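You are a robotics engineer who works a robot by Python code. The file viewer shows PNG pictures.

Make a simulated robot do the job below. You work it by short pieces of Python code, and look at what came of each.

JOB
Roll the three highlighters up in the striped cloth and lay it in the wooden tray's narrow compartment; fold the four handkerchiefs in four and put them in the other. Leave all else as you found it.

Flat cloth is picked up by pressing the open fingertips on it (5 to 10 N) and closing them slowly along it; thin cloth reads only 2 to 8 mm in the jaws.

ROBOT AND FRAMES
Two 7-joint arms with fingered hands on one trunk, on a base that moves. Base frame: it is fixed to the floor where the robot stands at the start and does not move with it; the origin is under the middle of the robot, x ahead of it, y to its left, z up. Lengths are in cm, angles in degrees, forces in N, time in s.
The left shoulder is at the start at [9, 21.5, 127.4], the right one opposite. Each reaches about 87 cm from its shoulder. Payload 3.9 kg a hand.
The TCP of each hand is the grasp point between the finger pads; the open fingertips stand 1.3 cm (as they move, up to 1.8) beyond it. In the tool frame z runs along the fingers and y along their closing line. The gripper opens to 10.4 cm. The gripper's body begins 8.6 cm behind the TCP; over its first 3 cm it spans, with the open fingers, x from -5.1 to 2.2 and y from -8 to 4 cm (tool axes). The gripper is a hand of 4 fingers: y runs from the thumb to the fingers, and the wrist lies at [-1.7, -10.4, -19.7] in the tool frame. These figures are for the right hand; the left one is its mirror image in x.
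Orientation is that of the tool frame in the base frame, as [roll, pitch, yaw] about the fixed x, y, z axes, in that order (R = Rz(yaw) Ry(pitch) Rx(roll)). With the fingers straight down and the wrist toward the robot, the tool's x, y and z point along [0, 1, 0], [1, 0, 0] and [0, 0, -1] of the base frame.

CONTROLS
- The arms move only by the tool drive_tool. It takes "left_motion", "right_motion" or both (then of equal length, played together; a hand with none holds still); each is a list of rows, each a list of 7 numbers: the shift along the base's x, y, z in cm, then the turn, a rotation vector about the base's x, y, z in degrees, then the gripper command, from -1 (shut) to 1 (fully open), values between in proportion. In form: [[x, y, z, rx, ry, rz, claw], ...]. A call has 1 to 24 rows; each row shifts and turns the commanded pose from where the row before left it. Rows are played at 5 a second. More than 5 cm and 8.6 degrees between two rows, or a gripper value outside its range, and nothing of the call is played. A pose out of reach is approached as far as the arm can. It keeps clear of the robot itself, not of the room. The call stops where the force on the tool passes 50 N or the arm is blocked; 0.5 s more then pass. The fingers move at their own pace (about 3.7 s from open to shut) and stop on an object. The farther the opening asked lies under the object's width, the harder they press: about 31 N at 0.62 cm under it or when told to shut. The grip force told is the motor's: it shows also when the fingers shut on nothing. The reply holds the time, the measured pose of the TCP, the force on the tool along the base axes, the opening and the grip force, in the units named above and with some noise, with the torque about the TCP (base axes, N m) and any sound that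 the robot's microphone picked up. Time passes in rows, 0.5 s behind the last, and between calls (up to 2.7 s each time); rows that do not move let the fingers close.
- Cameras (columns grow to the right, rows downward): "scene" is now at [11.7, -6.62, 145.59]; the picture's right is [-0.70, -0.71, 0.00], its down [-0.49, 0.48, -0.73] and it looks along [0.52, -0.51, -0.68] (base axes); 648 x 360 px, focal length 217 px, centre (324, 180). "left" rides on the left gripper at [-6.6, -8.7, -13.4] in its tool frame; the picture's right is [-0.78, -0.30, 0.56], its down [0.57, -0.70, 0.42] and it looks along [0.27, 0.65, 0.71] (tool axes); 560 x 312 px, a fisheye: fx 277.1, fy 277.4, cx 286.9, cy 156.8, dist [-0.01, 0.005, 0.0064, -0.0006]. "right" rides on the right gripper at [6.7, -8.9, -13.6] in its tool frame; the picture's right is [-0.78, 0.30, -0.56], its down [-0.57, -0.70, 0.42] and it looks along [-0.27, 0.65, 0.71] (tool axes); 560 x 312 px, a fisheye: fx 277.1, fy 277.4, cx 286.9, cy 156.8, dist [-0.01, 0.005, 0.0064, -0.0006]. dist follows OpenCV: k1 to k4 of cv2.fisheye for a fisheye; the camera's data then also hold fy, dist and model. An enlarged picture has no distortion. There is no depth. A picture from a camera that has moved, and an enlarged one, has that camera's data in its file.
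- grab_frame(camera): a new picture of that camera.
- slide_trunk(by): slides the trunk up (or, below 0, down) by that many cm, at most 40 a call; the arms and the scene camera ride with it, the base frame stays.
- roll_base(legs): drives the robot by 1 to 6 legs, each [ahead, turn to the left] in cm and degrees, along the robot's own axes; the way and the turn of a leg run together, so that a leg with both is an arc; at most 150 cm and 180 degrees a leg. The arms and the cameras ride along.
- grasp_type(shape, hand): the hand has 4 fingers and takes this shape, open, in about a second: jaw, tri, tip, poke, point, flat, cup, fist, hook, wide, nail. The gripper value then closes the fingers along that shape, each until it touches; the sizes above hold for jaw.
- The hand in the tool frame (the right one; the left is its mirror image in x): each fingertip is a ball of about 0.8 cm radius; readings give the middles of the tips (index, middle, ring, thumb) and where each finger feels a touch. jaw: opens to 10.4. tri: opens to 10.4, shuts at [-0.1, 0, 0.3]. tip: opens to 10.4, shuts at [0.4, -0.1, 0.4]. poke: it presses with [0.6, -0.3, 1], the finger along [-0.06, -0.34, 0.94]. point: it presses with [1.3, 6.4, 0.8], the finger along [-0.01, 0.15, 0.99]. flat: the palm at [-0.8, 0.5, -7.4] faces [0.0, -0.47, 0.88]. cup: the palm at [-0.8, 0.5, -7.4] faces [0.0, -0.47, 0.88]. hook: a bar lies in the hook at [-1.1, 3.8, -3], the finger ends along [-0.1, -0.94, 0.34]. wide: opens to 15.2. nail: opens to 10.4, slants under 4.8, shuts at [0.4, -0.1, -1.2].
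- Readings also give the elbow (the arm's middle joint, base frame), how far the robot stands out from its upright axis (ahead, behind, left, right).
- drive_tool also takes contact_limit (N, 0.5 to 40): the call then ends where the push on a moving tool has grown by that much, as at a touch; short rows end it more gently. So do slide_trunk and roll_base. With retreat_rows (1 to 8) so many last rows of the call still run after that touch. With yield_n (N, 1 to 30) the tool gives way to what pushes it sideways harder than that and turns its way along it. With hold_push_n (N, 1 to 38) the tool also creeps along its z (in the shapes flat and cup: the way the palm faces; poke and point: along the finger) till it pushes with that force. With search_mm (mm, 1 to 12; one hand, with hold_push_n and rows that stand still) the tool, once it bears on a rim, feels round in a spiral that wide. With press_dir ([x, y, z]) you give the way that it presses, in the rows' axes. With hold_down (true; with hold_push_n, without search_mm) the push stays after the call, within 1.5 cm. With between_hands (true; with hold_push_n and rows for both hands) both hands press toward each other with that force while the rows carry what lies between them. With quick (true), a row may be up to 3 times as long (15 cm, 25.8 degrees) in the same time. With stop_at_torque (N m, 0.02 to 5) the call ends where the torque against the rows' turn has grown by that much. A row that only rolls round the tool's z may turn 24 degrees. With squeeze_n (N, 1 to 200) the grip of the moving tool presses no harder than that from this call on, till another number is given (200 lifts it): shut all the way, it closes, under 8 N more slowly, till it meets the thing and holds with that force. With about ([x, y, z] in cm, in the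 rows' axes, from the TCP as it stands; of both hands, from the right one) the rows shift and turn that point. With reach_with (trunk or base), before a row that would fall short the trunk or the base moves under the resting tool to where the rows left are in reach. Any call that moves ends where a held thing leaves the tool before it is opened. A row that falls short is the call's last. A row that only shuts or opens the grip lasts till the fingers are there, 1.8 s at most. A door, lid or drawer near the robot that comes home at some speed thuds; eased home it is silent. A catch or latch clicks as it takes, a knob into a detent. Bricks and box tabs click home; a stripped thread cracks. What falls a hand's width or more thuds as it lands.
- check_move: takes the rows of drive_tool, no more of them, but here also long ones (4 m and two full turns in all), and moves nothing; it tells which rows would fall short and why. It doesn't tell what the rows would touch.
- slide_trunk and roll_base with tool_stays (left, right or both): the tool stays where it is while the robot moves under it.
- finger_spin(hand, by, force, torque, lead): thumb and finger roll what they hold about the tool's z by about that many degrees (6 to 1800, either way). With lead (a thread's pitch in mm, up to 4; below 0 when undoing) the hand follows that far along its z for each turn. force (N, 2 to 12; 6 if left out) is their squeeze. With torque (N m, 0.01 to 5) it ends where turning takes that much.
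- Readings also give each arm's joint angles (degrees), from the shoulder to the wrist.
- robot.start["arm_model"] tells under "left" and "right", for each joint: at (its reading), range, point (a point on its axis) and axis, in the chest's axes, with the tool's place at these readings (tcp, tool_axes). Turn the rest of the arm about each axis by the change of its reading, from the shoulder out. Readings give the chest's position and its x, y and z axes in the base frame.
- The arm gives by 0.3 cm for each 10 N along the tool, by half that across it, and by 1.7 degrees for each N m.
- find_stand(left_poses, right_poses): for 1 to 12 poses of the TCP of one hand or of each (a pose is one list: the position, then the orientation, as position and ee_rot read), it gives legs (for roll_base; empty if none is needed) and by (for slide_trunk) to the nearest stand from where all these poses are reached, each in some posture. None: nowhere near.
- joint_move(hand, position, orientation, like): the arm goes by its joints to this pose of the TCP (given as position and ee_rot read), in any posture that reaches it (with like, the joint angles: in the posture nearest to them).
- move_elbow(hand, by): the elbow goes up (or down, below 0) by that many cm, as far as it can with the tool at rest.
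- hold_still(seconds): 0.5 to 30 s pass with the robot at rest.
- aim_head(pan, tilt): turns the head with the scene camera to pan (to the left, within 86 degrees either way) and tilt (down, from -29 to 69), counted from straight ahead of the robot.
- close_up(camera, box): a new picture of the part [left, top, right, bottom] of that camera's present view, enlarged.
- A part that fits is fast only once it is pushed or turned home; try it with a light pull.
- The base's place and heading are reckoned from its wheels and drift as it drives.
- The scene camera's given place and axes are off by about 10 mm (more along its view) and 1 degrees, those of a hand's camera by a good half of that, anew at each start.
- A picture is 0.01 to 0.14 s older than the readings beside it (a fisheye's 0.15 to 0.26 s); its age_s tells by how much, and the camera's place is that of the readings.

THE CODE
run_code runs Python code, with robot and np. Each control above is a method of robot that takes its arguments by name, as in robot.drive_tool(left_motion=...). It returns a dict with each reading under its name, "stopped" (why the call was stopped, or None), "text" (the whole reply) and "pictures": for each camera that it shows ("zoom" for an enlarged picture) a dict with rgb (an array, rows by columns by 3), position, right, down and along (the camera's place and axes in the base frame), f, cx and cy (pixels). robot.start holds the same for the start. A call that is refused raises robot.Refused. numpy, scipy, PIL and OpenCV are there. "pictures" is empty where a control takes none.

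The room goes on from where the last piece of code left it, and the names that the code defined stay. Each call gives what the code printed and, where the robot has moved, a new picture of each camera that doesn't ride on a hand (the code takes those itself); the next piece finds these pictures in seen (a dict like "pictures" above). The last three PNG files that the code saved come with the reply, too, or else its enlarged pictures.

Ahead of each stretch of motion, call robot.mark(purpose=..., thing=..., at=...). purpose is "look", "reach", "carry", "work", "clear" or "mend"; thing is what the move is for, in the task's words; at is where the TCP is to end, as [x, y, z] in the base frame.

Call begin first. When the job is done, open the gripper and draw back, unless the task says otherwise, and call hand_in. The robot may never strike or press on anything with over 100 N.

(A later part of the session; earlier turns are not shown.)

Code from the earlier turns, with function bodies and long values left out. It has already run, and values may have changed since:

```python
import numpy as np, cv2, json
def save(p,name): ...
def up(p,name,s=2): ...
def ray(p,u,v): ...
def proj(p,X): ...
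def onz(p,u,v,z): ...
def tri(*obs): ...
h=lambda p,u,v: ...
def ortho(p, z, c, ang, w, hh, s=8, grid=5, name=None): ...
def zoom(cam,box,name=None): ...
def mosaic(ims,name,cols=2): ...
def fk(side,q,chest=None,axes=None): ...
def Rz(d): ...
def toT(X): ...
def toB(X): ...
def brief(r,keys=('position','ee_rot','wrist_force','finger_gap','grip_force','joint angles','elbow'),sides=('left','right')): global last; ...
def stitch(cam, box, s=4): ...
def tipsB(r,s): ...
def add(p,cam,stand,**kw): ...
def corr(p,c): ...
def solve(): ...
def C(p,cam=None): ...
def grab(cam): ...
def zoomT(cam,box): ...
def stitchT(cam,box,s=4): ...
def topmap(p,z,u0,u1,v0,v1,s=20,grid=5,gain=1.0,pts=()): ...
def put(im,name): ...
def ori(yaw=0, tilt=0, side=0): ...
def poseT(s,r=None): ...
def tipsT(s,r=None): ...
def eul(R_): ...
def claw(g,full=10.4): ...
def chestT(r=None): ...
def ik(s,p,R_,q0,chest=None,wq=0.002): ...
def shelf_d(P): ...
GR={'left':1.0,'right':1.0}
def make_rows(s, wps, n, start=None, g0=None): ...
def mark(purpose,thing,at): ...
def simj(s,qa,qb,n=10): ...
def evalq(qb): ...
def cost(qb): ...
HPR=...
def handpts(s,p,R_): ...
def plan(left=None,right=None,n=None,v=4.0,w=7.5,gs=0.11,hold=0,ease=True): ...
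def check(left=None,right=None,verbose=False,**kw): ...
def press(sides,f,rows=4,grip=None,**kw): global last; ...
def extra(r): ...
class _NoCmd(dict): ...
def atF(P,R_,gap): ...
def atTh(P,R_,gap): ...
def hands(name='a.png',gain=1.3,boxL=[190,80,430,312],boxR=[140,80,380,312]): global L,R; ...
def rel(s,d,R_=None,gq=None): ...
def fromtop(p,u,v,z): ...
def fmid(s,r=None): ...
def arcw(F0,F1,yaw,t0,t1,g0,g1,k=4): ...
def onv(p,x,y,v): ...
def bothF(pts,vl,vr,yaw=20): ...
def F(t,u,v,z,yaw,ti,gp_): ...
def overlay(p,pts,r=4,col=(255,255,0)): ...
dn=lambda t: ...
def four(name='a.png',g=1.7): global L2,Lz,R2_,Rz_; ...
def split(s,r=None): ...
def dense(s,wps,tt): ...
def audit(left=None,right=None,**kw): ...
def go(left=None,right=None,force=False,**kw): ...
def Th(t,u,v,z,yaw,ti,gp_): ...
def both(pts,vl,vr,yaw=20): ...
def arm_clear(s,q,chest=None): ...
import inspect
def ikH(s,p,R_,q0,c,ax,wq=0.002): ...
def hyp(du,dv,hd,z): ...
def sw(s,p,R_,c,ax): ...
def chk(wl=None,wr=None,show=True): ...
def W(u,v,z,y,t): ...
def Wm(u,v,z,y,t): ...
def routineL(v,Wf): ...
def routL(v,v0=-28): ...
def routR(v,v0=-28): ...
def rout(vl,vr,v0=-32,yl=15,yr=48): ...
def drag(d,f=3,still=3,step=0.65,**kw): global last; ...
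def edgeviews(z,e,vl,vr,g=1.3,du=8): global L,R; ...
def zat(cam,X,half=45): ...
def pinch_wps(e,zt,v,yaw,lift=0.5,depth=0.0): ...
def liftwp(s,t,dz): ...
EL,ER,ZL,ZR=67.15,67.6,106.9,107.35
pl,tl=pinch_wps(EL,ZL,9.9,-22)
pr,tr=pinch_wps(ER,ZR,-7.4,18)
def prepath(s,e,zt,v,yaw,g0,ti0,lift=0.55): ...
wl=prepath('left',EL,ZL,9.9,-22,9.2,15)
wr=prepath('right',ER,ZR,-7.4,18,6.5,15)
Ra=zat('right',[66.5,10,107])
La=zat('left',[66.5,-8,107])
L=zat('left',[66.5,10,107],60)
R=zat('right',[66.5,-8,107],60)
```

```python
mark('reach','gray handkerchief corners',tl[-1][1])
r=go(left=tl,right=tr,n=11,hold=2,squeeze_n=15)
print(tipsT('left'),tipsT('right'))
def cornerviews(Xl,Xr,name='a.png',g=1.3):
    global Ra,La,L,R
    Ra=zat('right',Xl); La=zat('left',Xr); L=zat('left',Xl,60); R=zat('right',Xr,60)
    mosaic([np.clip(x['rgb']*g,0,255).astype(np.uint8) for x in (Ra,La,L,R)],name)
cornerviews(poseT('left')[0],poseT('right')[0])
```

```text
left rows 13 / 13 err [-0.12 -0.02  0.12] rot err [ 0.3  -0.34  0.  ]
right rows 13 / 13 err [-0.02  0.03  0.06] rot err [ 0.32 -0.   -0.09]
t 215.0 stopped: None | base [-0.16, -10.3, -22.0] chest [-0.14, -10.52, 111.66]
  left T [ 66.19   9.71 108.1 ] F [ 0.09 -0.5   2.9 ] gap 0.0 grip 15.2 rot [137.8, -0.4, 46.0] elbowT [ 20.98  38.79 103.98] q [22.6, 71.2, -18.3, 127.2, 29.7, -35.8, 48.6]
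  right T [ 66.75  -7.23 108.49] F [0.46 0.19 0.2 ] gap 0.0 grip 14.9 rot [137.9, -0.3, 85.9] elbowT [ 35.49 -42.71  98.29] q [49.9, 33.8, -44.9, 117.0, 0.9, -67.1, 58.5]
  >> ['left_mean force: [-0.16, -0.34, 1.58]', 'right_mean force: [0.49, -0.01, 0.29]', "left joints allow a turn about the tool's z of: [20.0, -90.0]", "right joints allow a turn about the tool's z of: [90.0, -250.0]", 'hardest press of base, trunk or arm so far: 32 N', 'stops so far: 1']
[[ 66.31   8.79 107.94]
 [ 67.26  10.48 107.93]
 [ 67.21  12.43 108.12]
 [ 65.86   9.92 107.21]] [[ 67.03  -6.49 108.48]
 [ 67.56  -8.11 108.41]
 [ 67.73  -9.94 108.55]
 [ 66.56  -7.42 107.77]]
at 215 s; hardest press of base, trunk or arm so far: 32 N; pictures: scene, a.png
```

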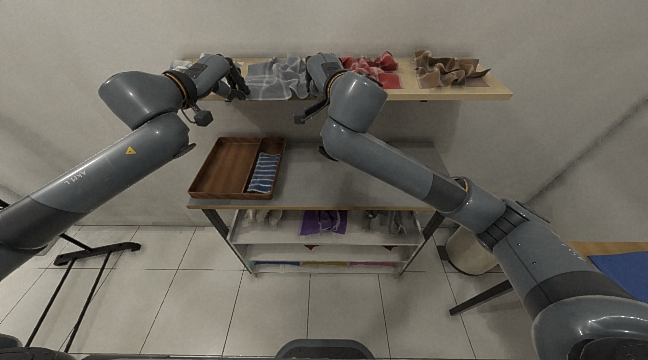

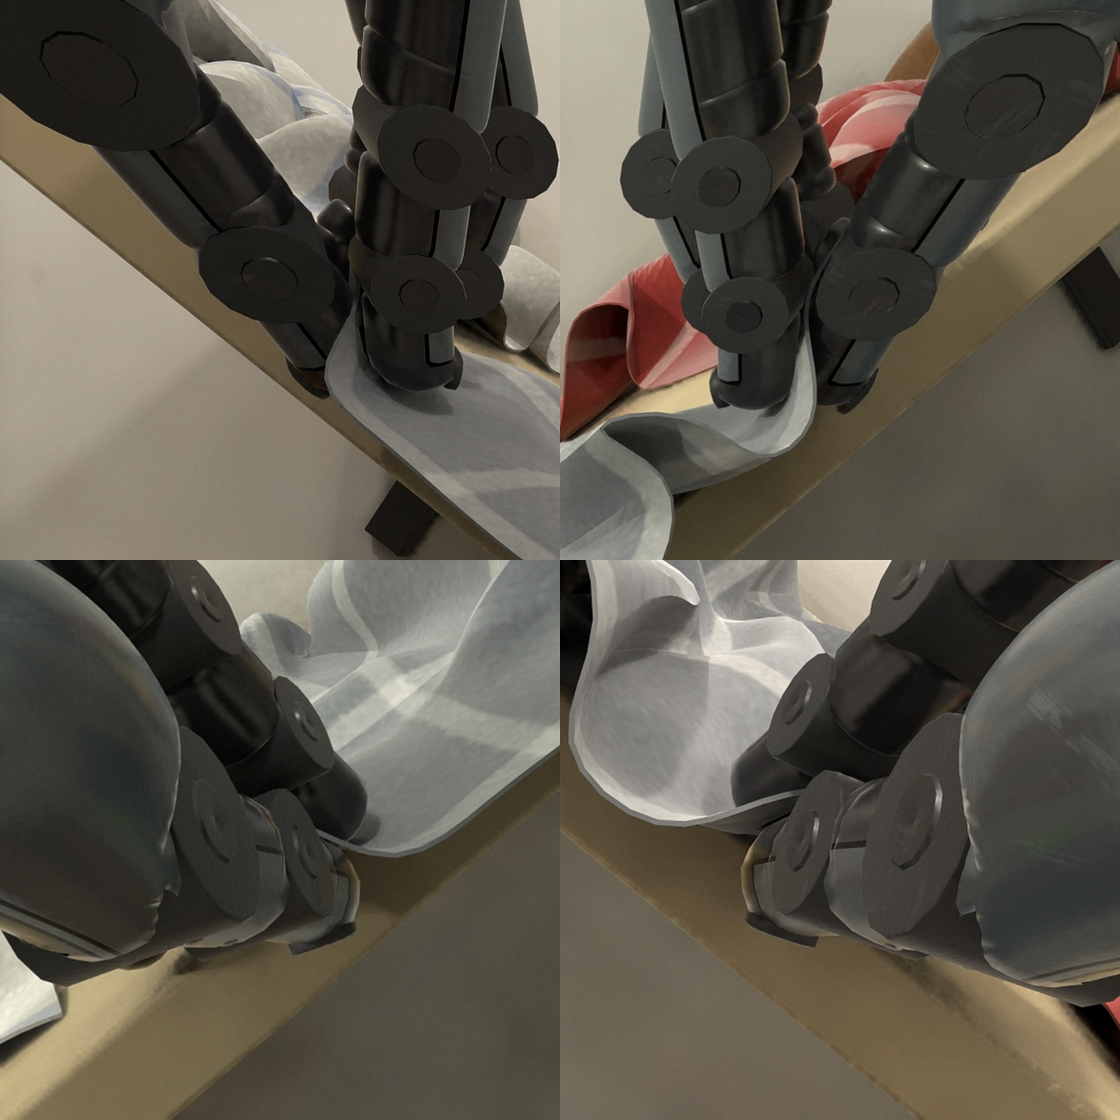

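```python
wl=[(0.5,[65.8,10,111],ori(-22,42),None),(2,[64.5,10.5,122],ori(-22,44),None),(3.2,[61.5,9,132],ori(-22,46),None)]
wr=[(0.5,[66.3,-7.8,111.4],ori(18,42),None),(2,[64.9,-10,122.4],ori(19,44),None),(3.2,[61.9,-12.5,132.4],ori(20,46),None)]
check(left=wl,right=wr)
mark('carry','gray handkerchief',[61.5,9,132])
r=go(left=wl,right=wr,v=3.0)
ONSHELF=False
S=grab('scene'); L=grab('left'); R=grab('right')
mosaic([cv2.resize(np.clip(x['rgb']*1.2,0,255).astype(np.uint8),None,fx=1.4,fy=1.4) for x in (L,R)],'a.png')
S=stitchT('scene',[200,0,400,120],5); put(S['rgb'],'b.png')
```

```text
rows 8
every row is in reach
left shelf clearance arm 17.9 hand 3.8; lowest body z 107.3; ikerr 0.00 q [ 55.  85. -13. 124.  65. -52.  44.] elbow [ 23.66  38.83 116.13] wrist [ 42.29  18.57 138.13]
right shelf clearance arm 18.1 hand 4.2; lowest body z 107.7; ikerr 0.00 q [ 73.  40. -24. 119.  31. -83.  46.] elbow [ 39.6  -42.68 110.85] wrist [ 42.37 -21.4  138.55]
hand-hand clearance 9.5
left rows 10 / 10 err [ 0.07 -0.04 -0.11] rot err [-0.04  0.45  0.1 ]
right rows 10 / 10 err [ 0.02 -0.01 -0.03] rot err [-0.16  0.15  0.11]
t 217.7 stopped: None | base [-0.16, -10.29, -22.0] chest [-0.13, -10.53, 111.54]
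  left T [ 61.57   8.96 131.89] F [-0.02 -0.76  0.  ] gap 0.0 grip 15.0 rot [134.4, 0.2, 46.1] elbowT [ 23.56  38.87 116.41] q [55.9, 85.3, -13.6, 123.9, 66.0, -51.7, 44.4]
  right T [ 61.92 -12.51 132.37] F [ 0.26 -0.11 -0.2 ] gap 0.0 grip 15.2 rot [134.2, 0.1, 88.1] elbowT [ 39.67 -42.64 110.92] q [73.2, 39.8, -24.0, 118.6, 31.4, -83.5, 46.3]
  >> ["left joints allow a turn about the tool's z of: [200.0, -130.0]", "right joints allow a turn about the tool's z of: [50.0, -220.0]", 'hardest press of base, trunk or arm so far: 32 N', 'stops so far: 1']
at 219 s; hardest press of base, trunk or arm so far: 32 N; pictures: scene, a.png, b.png
```

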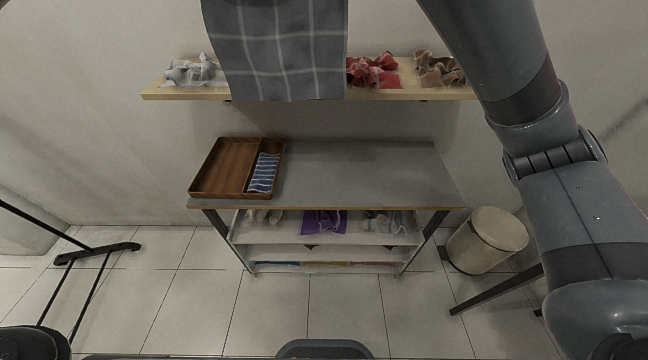

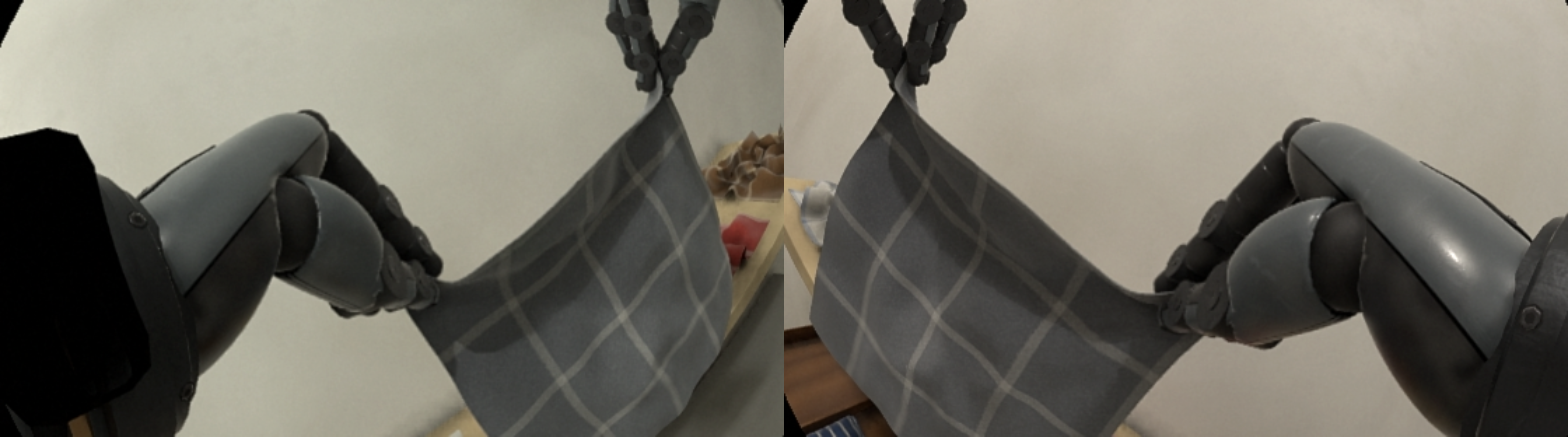

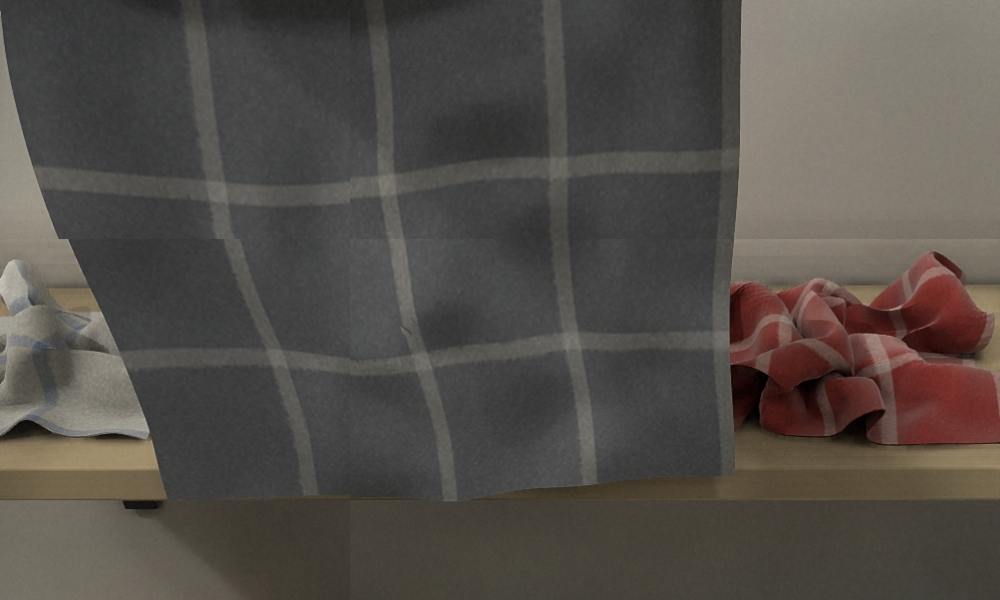

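```python
S=stitchT('scene',[190,0,370,120],5); put(S['rgb'],'b.png')
def onu(p,x,y,u):
    o,d=ray(p,x,y); return o+d*(u-o[0])/d[0]
def frontmap(p,u,v0,v1,z0,z1,s=20,grid=2,gain=1.3):
    W_,H=int((v1-v0)*s),int((z1-z0)*s)
    xx,yy=np.meshgrid(np.arange(W_)+.5,np.arange(H)+.5)
    X=np.stack([np.full(xx.shape,u),v1-xx/s,z1-yy/s],-1)
    q=(proj(p,X)-.5).astype(np.float32); q[((X-p['position'])@p['along'])<=0]=-10
    im=np.clip(cv2.remap(p['rgb'],q[...,0],q[...,1],cv2.INTER_CUBIC).astype(float)*gain,0,255).astype(np.uint8); ov=im.copy()
    for z in np.arange(np.ceil(z0/grid)*grid,z1,grid): y=int((z1-z)*s); cv2.line(ov,(0,y),(W_,y),(255,255,0),1)
    for v in np.arange(np.ceil(v0/grid)*grid,v1,grid): x=int((v1-v)*s); cv2.line(ov,(x,0),(x,H),(255,255,0),1)
    im=cv2.addWeighted(ov,.25,im,.75,0)
    for z in np.arange(np.ceil(z0/grid)*grid,z1,grid): cv2.putText(im,'%g'%z,(2,int((z1-z)*s)-2),0,.45,(255,255,0),1)
    for v in np.arange(np.ceil(v0/grid)*grid,v1,grid): cv2.putText(im,'%g'%v,(int((v1-v)*s)+2,12),0,.45,(255,255,0),1)
    return im
L=grab('left'); R=grab('right')
mosaic([frontmap(S,62.3,-18,16,102,136,s=18),frontmap(L,62.3,-18,16,102,136,s=18),frontmap(R,62.3,-18,16,102,136,s=18)],'a.png',cols=3)
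```

```text
at 221 s; hardest press of base, trunk or arm so far: 32 N; pictures: b.png, a.png
```

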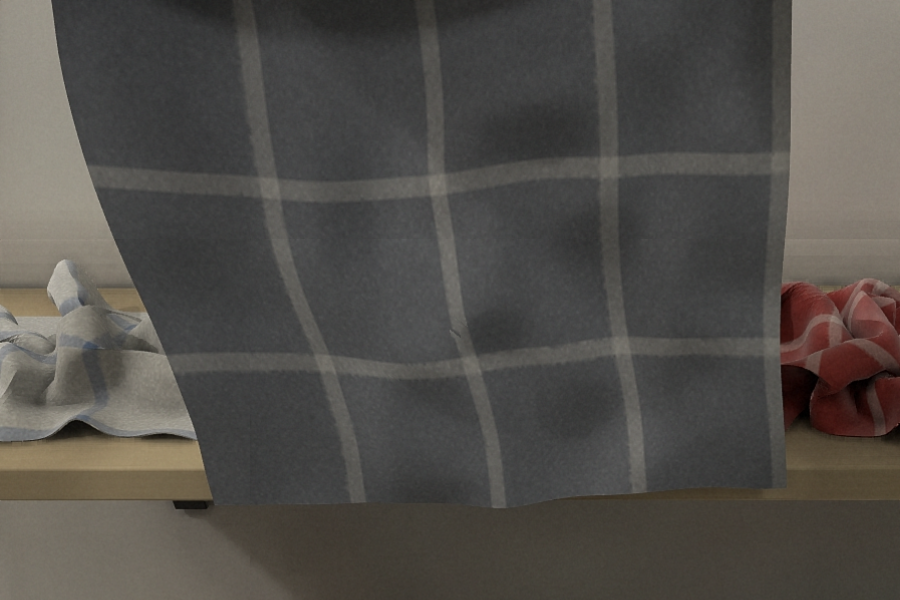

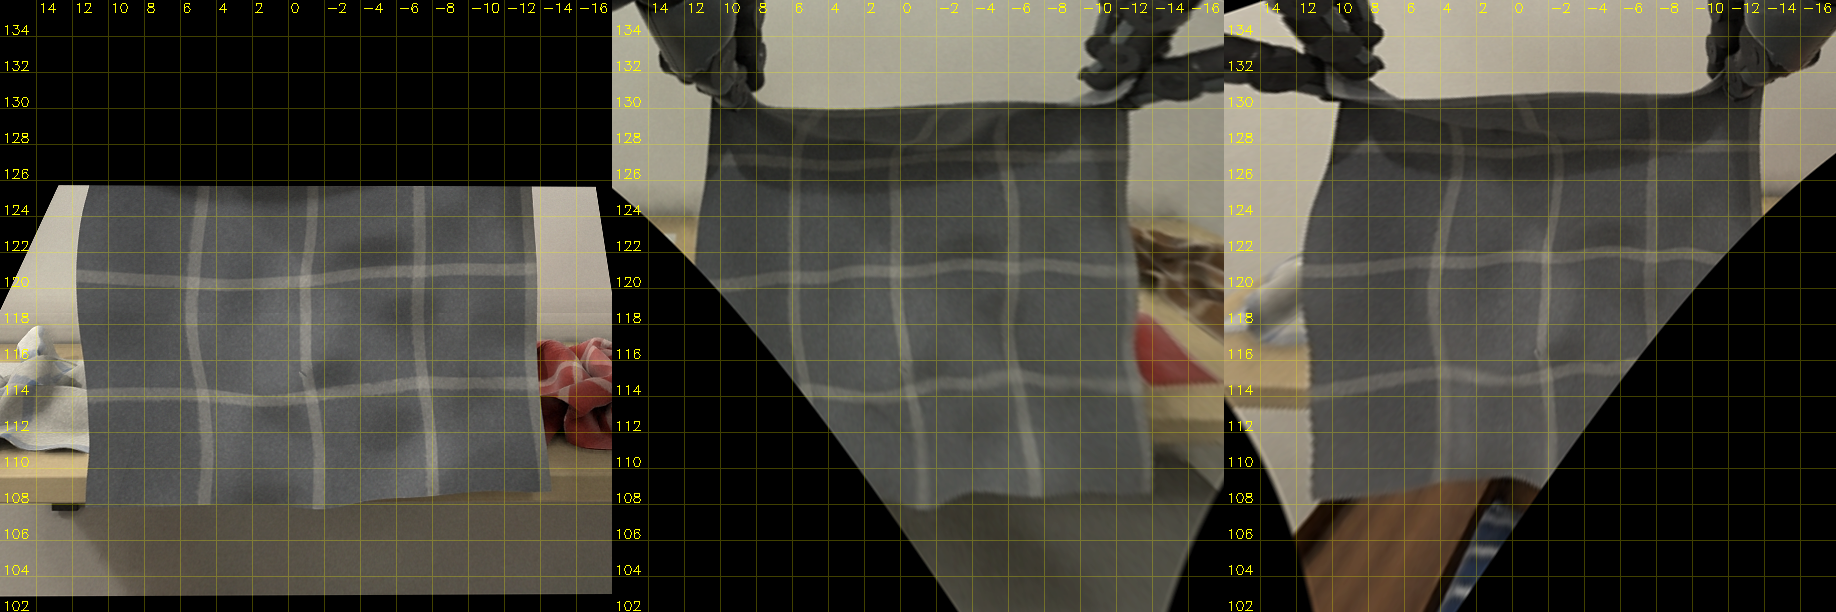

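```python
HPR0=HPR.copy()
def handpts(s,p,R_):
    g=(GR[s]+1)/2*10.4 if HG.get(s) is None else HG[s]
    H=HPR0[:,:3].copy(); H[:2,1]=g/2+.85; H[2,1]=-(g/2+.85); H[3:5,1]=3.3+.17*g; H[7,1]=-4.5-.15*g
    return (H*([-1,1,1] if s=='left' else 1))@R_.T+p
HG={}
DZ=0.4   # right arm reads this much higher than the left
def pair(rows,D=21.9):
    wl=[];wr=[]
    for t,u,v,z,ph,yl,tl_,yr,tr_ in rows:
        a=np.radians(ph); wl.append((t,[u,v,z],ori(yl,tl_),None)); wr.append((t,[u+D*np.sin(a)+.3,v-D*np.cos(a),z+DZ],ori(yr,tr_),None))
    return wl,wr
M1=[(1,59.5,-10,123,0,-20,47,23,54),(2,57.5,-28,107,2,-15,48,28,70),(2.5,57.2,-33,99.3,12,-12,50,32,78),(3,57.2,-33,97.7,35,-7,50,38,80),(3.5,57.2,-32,97.5,60,-2,50,44,80),(4,57.3,-30,97.4,84,3,50,48,80)]
M2=[(4.4,57.3,-26,95.3,90,6,48,50,73),(5.2,57.3,-15,87.5,90,11,44,50,57),(6,57.3,-3,81.8,90,15,40,50,45)]
M3=[(6.6,57.3,-10,83.3,90,15,38,52,42),(7.2,57.3,-17,81.3,90,15,34,55,36),(7.8,57.3,-22.4,77,90,15,28,58,28)]
wl,wr=pair(M1+M2+M3); chk(wl,wr)
check(left=wl,right=wr)
wl,wr=pair(M1); check(left=wl,right=wr,v=3.6)
```

```text
every row is in reach
rows 37
every row is in reach
left shelf clearance arm 21.3 hand 7.7; lowest body z 79.1; ikerr 0.00 q [ 55.   5. -89.  82.  -7. -99. 111.] elbow [35.05  8.55 94.5 ] wrist [ 39.04 -25.55  89.45]
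right shelf clearance arm 5.4 hand 1.5; lowest body z 79.5; ikerr 0.00 q [ 51.  13.   7.  41.  70. -63. -73.] elbow [ 36.79 -34.98  96.69] wrist [ 71.15 -38.94  89.85]
hand-hand clearance 6.0
rows 25
every row is in reach
left shelf clearance arm 21.3 hand 7.7; lowest body z 96.5; ikerr 0.00 q [  72.    3.  -86.   89.  -15. -103.  100.] elbow [ 38.82   5.   102.29] wrist [ 35.47 -29.46 102.03]
right shelf clearance arm 6.4 hand 1.4; lowest body z 86.7; ikerr 0.00 q [ 42.  13.  35.  59. 105. -70. -88.] elbow [ 33.29 -37.3   92.76] wrist [ 66.47 -49.15  90.93]
hand-hand clearance 8.9
at 221 s; hardest press of base, trunk or arm so far: 32 N; pictures: scene
```

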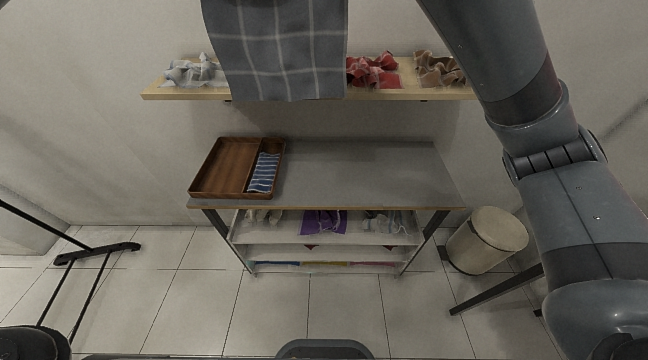

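```python
wl,wr=pair(M1[:3])
mark('carry','gray handkerchief to the table',wl[-1][1])
r=go(left=wl,right=wr,v=3.8)
S=grab('scene'); L=grab('left'); R=grab('right')
mosaic([cv2.resize(np.clip(x['rgb']*1.3,0,255).astype(np.uint8),None,fx=1.6,fy=1.6) for x in (L,R)],'a.png')
```

```text
left rows 16 / 16 err [-0.05  0.01  0.02] rot err [ 0.01 -0.41 -0.49]
right rows 16 / 16 err [-0.   -0.02  0.05] rot err [ 0.05 -0.08  0.01]
t 225.0 stopped: None | base [-0.16, -10.29, -22.0] chest [-0.11, -10.53, 111.63]
  left T [ 57.15 -32.99  99.32] F [ 0.45 -1.11  0.2 ] gap 0.0 grip 14.8 rot [129.6, -0.1, 55.5] elbowT [ 40.13   7.71 104.4 ] q [75.1, 9.6, -86.0, 95.6, -15.3, -88.7, 99.4]
  right T [ 62.05 -54.45  99.75] F [ 0.85  0.56 -0.4 ] gap 0.0 grip 14.6 rot [101.9, 0.0, 100.0] elbowT [ 18.69 -44.65  86.49] q [10.8, 22.0, 46.6, 92.9, 115.7, -66.8, -70.9]
  >> ["left joints allow a turn about the tool's z of: [120.0, -50.0]", "right joints allow a turn about the tool's z of: [40.0, -130.0]", 'hardest press of base, trunk or arm so far: 32 N', 'stops so far: 1']
at 225 s; hardest press of base, trunk or arm so far: 32 N; pictures: scene, a.png
```

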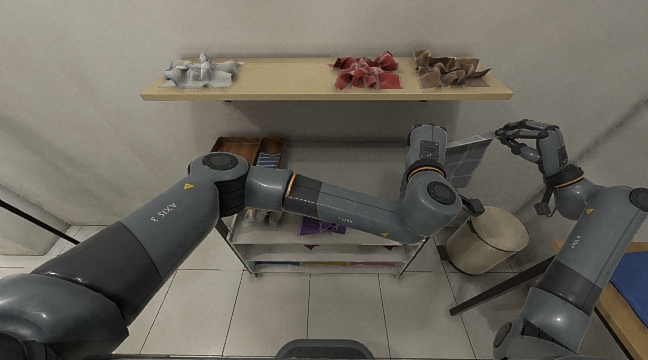

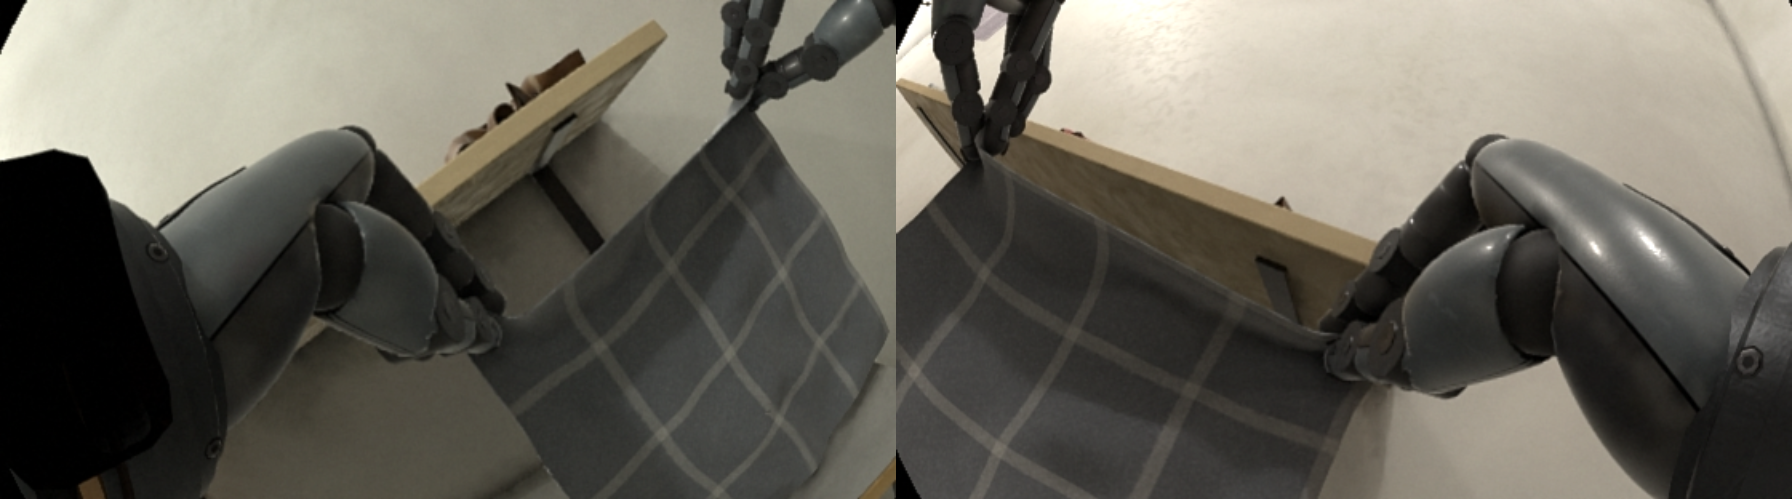

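```python
def shift(rows,dt): return [(r_[0]-dt,)+tuple(r_[1:]) for r_ in rows]
wl,wr=pair(shift(M1[3:]+M2,2.5),D=21.7)
check(left=wl,right=wr,v=3.2)
mark('work','gray handkerchief: lay it out for the first fold',wl[-1][1])
r=go(left=wl,right=wr,v=3.2)
S=stitchT('scene',[270,120,470,230],5); L=grab('left'); R=grab('right')
mosaic([cv2.resize(np.clip(x['rgb']*1.3,0,255).astype(np.uint8),None,fx=1.6,fy=1.6) for x in (L,R)],'a.png')
mosaic([topmap(x,74.4,50,86,-34,2,s=18,grid=2,gain=1.5) for x in (S,L,R)],'b.png',cols=3)
```

```text
rows 22
every row is in reach
left shelf clearance arm 22.5 hand 9.6; lowest body z 82.3; ikerr 0.00 q [  51.   42.  -94.  114.  -23. -100.  114.] elbow [33.64 26.62 98.66] wrist [36.93 -6.71 90.14]
right shelf clearance arm 5.6 hand 1.4; lowest body z 82.0; ikerr 0.00 q [ 42.  -3.  -3.  60.  68. -38. -64.] elbow [ 32.52 -27.53  91.78] wrist [ 66.91 -20.39  88.72]
hand-hand clearance 5.9
left rows 22 / 22 err [ 0.01  0.09 -0.03] rot err [-0.08  0.29  0.51]
right rows 22 / 22 err [-0.02  0.04 -0.05] rot err [0.14 0.01 0.01]
t 232.1 stopped: None | base [-0.16, -10.29, -22.0] chest [-0.13, -10.57, 111.73]
  left T [57.31 -2.91 81.77] F [ 1.34 -0.11 -0.2 ] gap 0.0 grip 15.4 rot [140.3, 0.0, 83.5] elbowT [33.37 26.64 98.41] q [50.4, 42.1, -93.3, 113.7, -22.9, -100.3, 113.9]
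  right T [79.28 -2.96 82.15] F [-1.06  0.22 -0.5 ] gap 0.0 grip 14.8 rot [134.9, -0.1, 118.0] elbowT [ 34.26 -33.07  93.31] q [44.6, 10.8, -25.9, 60.4, 87.6, -24.7, -58.5]
  >> ["left joints allow a turn about the tool's z of: [130.0, -70.0]", "right joints allow a turn about the tool's z of: [0.0, -30.0]", 'hardest press of base, trunk or arm so far: 32 N', 'stops so far: 1']
at 232 s; hardest press of base, trunk or arm so far: 32 N; pictures: scene, a.png, b.png
```

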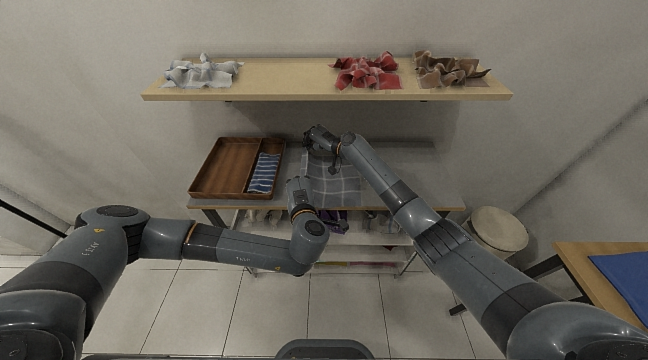

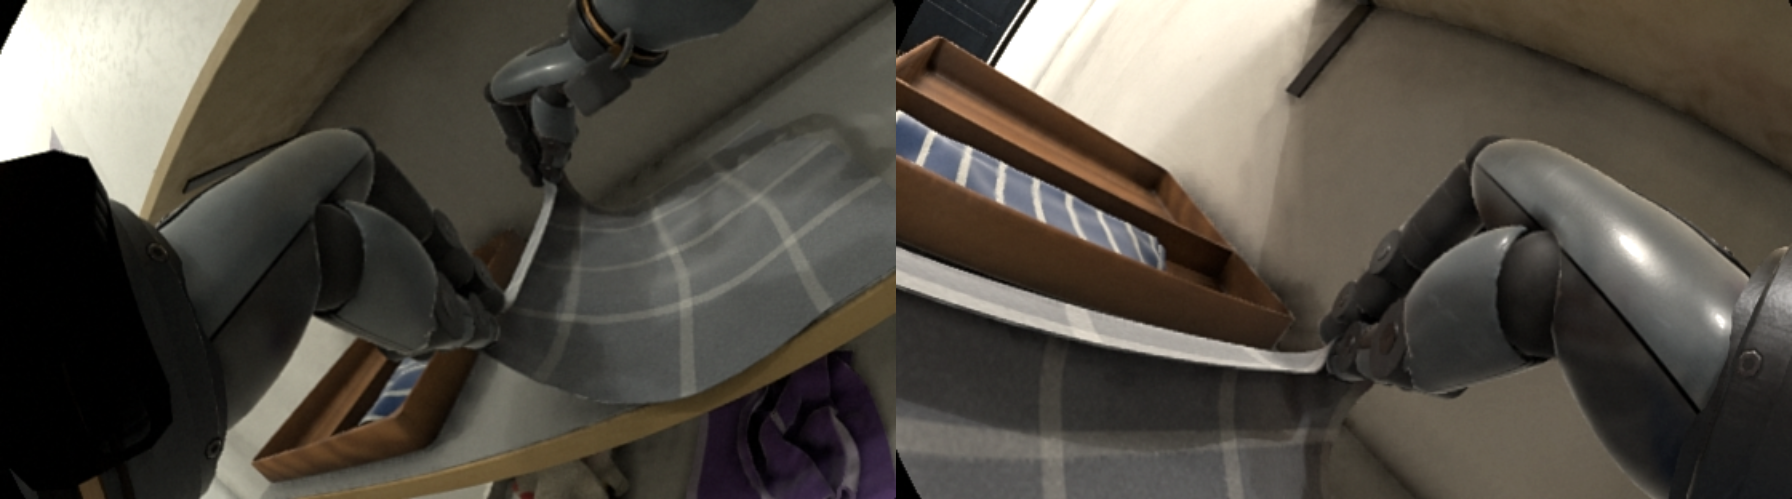

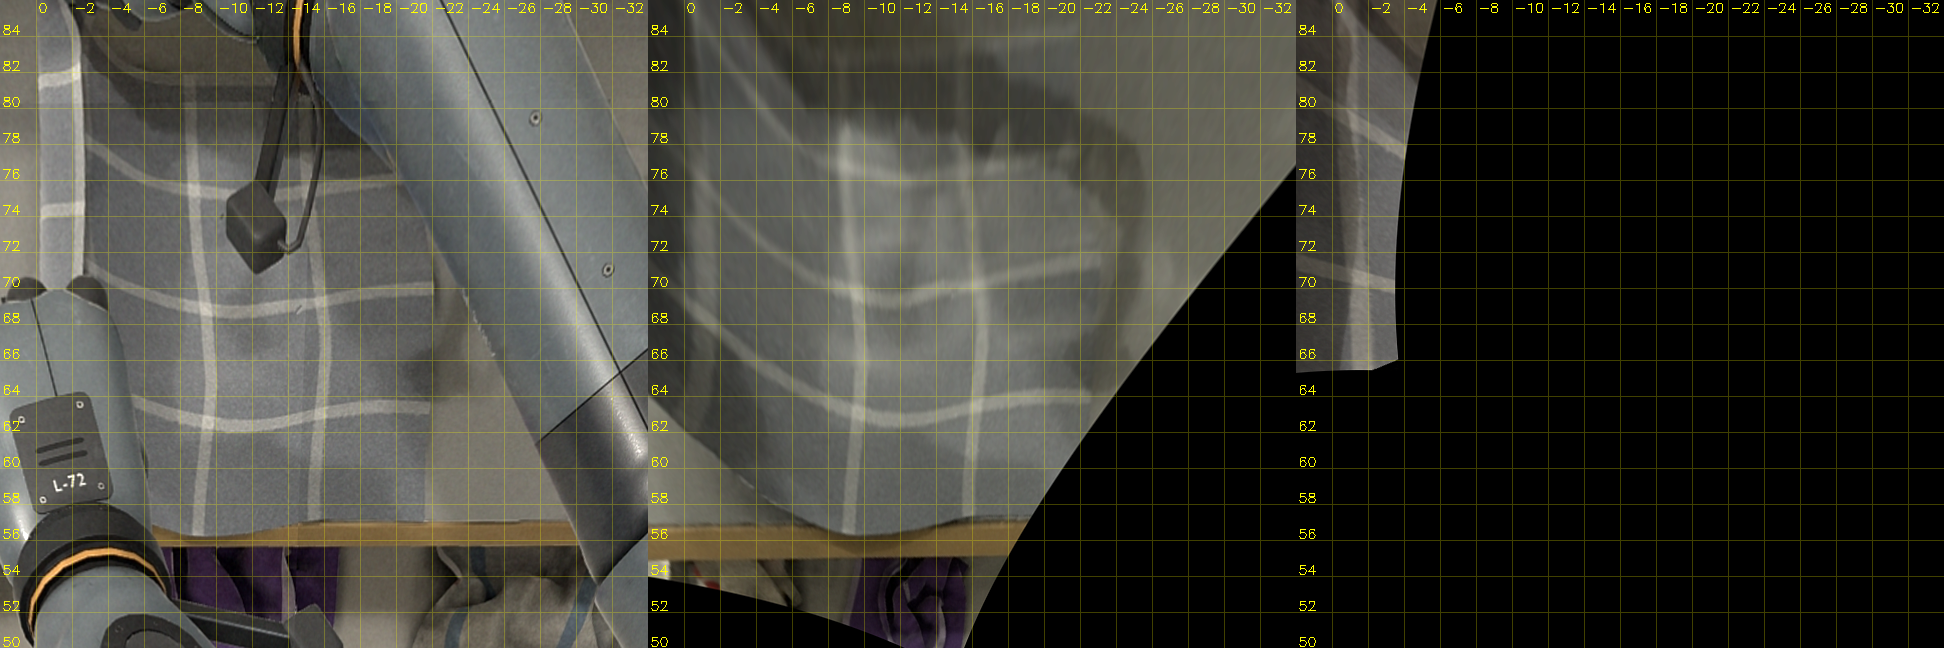

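```python
M3=[(.6,57.5,-9,83.2,90,15,38,52,42),(1.2,58.1,-15.8,81.3,90,15,34,55,36),(1.8,58.6,-20.6,77.0,90,15,27,58,27)]
wl,wr=pair(M3,D=21.6)
check(left=wl,right=wr,v=2.4)
mark('work','gray handkerchief: first fold',wl[-1][1])
r=go(left=wl,right=wr,v=2.4)
S=stitchT('scene',[290,130,410,220],6); L=grab('left'); R=grab('right')
mosaic([cv2.resize(np.clip(x['rgb']*1.3,0,255).astype(np.uint8),None,fx=1.6,fy=1.6) for x in (L,R)],'a.png')
L=zoomT('left',[200,0,500,300]); R=zoomT('right',[60,0,360,300])
mosaic([topmap(x,74.6,52,86,-30,-2,s=20,grid=2,gain=1.5) for x in (S,L,R)],'b.png',cols=3)
```

```text
rows 10
every row is in reach
left shelf clearance arm 26.0 hand 16.9; lowest body z 79.2; ikerr 0.00 q [ 54.   9. -88.  84.  -7. -97. 110.] elbow [35.42 10.25 94.88] wrist [ 40.55 -23.69  89.77]
right shelf clearance arm 5.6 hand 9.5; lowest body z 79.6; ikerr 0.00 q [ 57.  21. -20.  34.  96. -53. -74.] elbow [ 38.4  -36.49 100.09] wrist [ 72.27 -36.95  90.17]
hand-hand clearance 6.3
left rows 10 / 10 err [ 0.01 -0.08  0.06] rot err [ 0.24 -0.14 -0.29]
right rows 10 / 10 err [-0.03 -0.03  0.11] rot err [-0.16 -0.25  0.01]
t 234.8 stopped: None | base [-0.16, -10.29, -22.0] chest [-0.13, -10.57, 111.71]
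  left T [ 58.61 -20.68  77.06] F [1.08 0.   0.2 ] gap 0.0 grip 14.9 rot [152.8, -0.2, 82.7] elbowT [35.54 10.25 94.99] q [54.9, 8.8, -88.6, 83.7, -6.4, -97.0, 110.2]
  right T [ 80.47 -20.63  77.51] F [-1.08 -0.54  0.1 ] gap 0.0 grip 15.0 rot [153.0, 0.3, 126.0] elbowT [ 38.18 -36.8   99.7 ] q [56.1, 21.2, -20.4, 35.6, 95.2, -53.1, -73.0]
  >> ["left joints allow a turn about the tool's z of: [120.0, -40.0]", "right joints allow a turn about the tool's z of: [20.0, 0.0]", 'hardest press of base, trunk or arm so far: 32 N', 'stops so far: 1']
at 235 s; hardest press of base, trunk or arm so far: 32 N; pictures: scene, a.png, b.png
```

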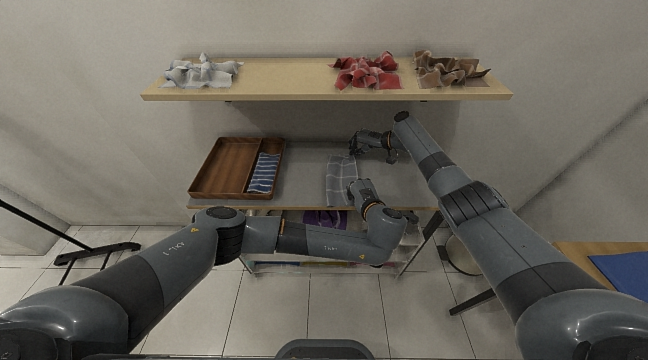

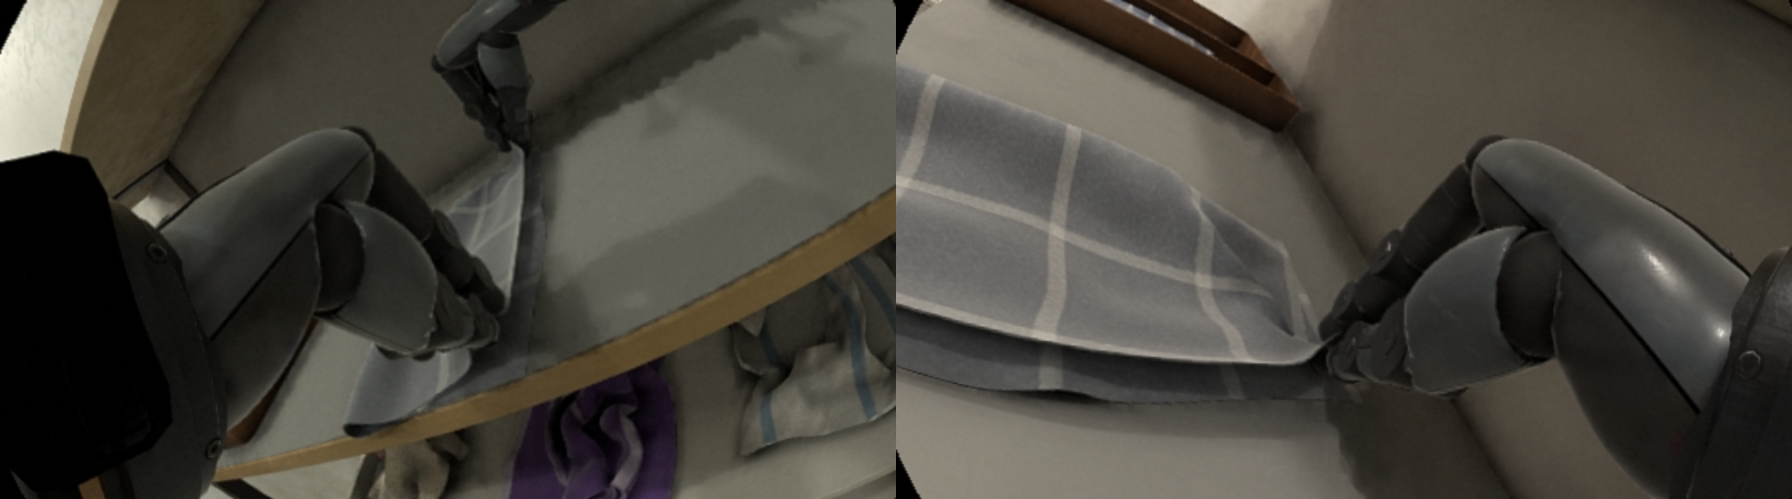

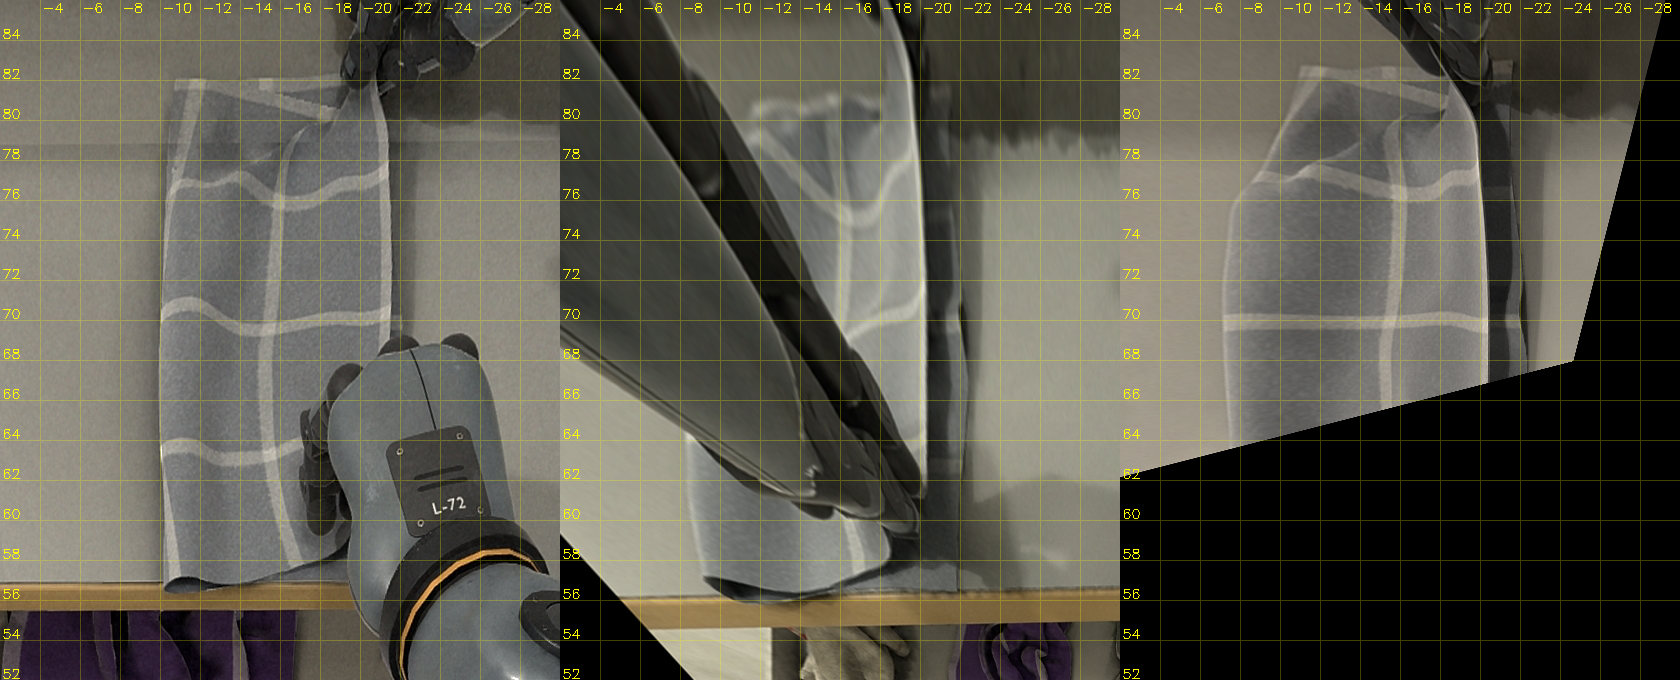

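```python
wl=[(1,[58.4,-21.2,77.0],ori(15,26),claw(1.8)),(1.6,[56.3,-21.6,77.8],ori(13,25),claw(3.0)),(2.4,[55,-18,80.5],ori(-4,25),claw(3.2)),F(4,59.6,-12.6,78.3,-28,25,3.2)]
wr=[(1,[80.4,-21.2,77.4],ori(58,26),claw(1.8)),(1.6,[79.4,-23.3,78.2],ori(56,25),claw(3.0)),(2.6,[71,-25,81],ori(42,25),claw(3.2)),F(4,60.1,-19.4,78.7,28,25,3.2)]
check(left=wl,right=wr)
mark('clear','gray handkerchief: let go of the first fold and go to its near end',wr[-1][1])
r=go(left=wl,right=wr,v=3.5)
S=stitchT('scene',[290,130,410,220],6)
L=zoomT('left',[200,0,500,300]); R=zoomT('right',[70,0,370,300])
mosaic([np.clip(x['rgb']*1.3,0,255).astype(np.uint8) for x in (L,R)],'a.png')
mosaic([topmap(x,74.6,52,86,-30,-2,s=20,grid=2,gain=1.5) for x in (S,L,R)],'b.png',cols=3)
```

```text
rows 13
every row is in reach
left shelf clearance arm 23.8 hand 18.3; lowest body z 79.2; ikerr 0.00 q [ 54.  51. -93. 112. -19. -46. 100.] elbow [ 33.17  29.76 102.13] wrist [42.58 -1.64 91.05]
right shelf clearance arm 5.8 hand 8.1; lowest body z 79.7; ikerr 0.00 q [ -6.  19. -23. 121.  14. -45.   2.] elbow [ 10.6  -40.69  83.95] wrist [ 43.08 -30.36  91.46]
hand-hand clearance 3.1
left rows 14 / 14 err [ 0.02  0.05 -0.04] rot err [-0.13  0.18  0.21]
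right rows 14 / 14 err [ 0.07 -0.08 -0.02] rot err [ 0.22  0.01 -0.19]
t 238.0 stopped: None | base [-0.16, -10.29, -22.0] chest [-0.13, -10.57, 111.72]
  left T [ 57.5  -11.43  77.61] F [-0.13 -0.48  0.1 ] gap 3.33 grip 0.1 rot [155.1, 0.2, 40.2] elbowT [ 33.07  29.76 101.99] q [53.8, 51.0, -92.1, 111.6, -18.3, -46.4, 100.0]
  right T [ 58.05 -20.61  78.03] F [ 0.61 -0.18 -0.2 ] gap 3.11 grip 0.0 rot [154.9, -0.2, 95.8] elbowT [ 11.64 -44.28  85.31] q [-3.5, 27.5, -27.2, 120.5, 12.5, -41.6, 12.0]
  >> ["left joints allow a turn about the tool's z of: [300.0, -110.0]", "right joints allow a turn about the tool's z of: [40.0, -290.0]", 'hardest press of base, trunk or arm so far: 32 N', 'stops so far: 1']
at 238 s; hardest press of base, trunk or arm so far: 32 N; pictures: scene, a.png, b.png
```

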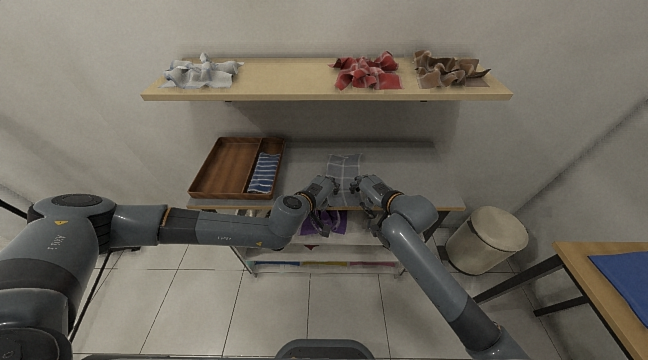

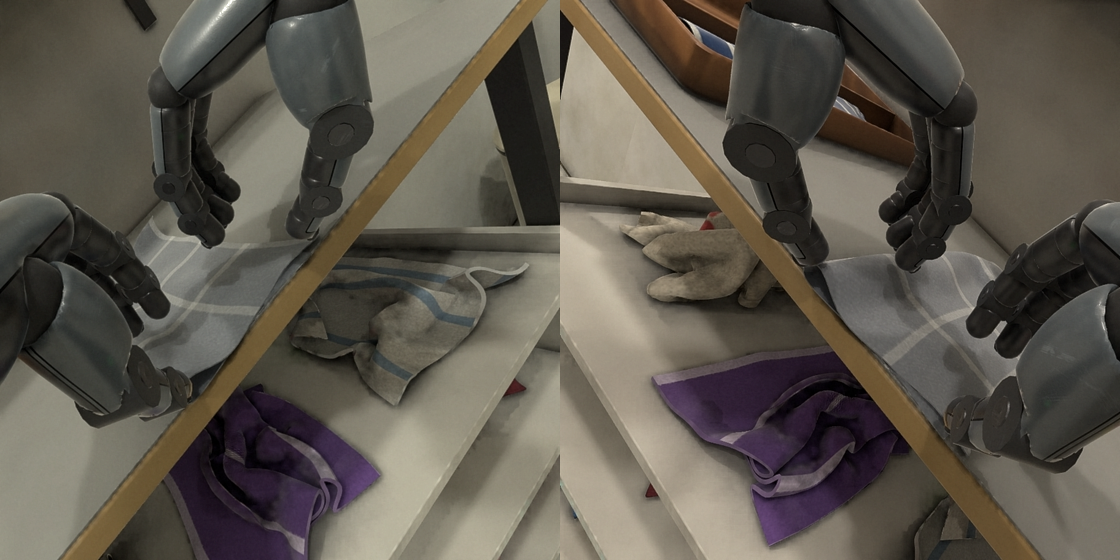

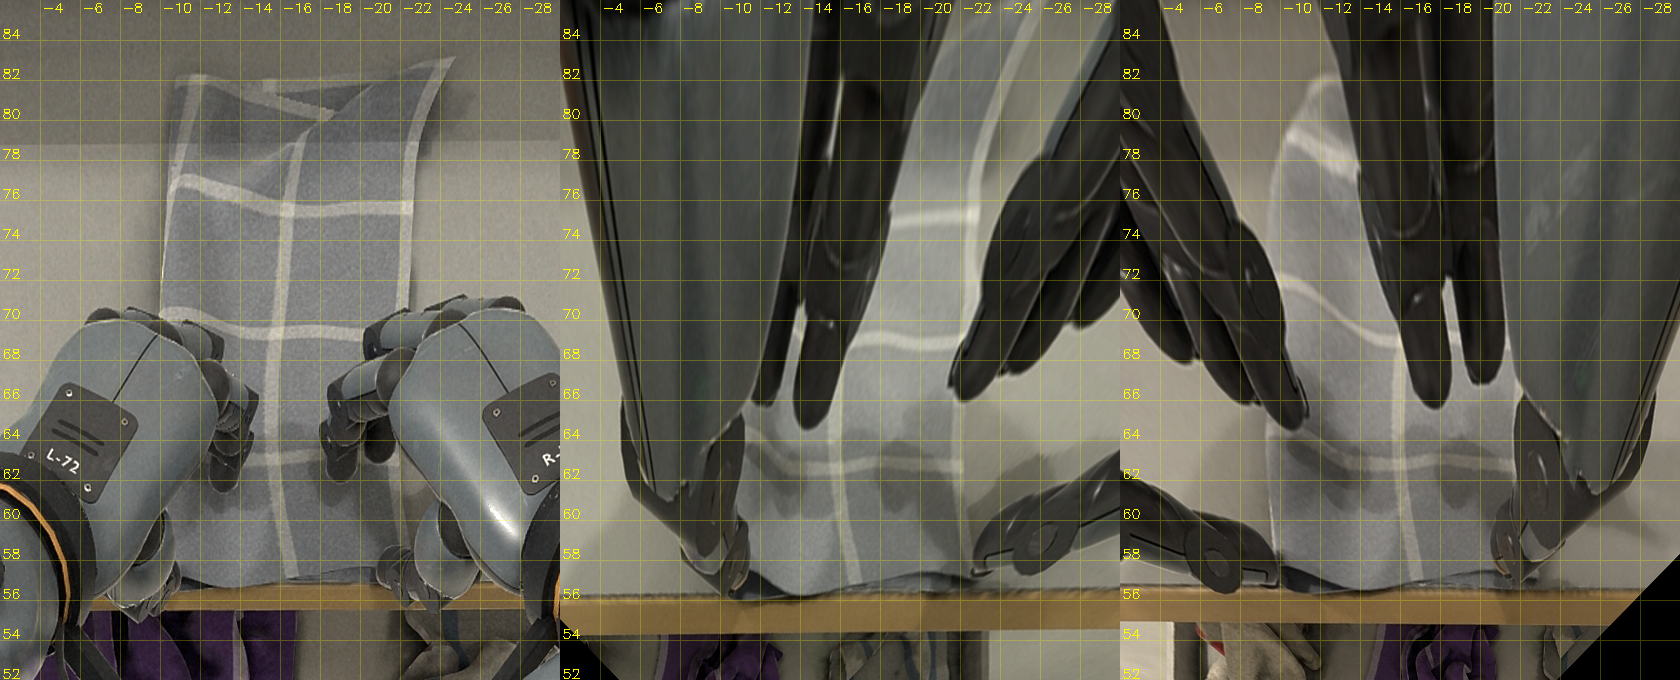

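```python
cornerviews([57,-11,74.5],[57.2,-21.5,74.5],g=1.5)
mosaic([topmap(L,73.95,53,63,-22,-8,s=50,grid=1,gain=1.5),topmap(R,74.35,53,63,-24,-10,s=50,grid=1,gain=1.5)],'b.png')
```

```text
at 238 s; hardest press of base, trunk or arm so far: 32 N; pictures: a.png, b.png
```

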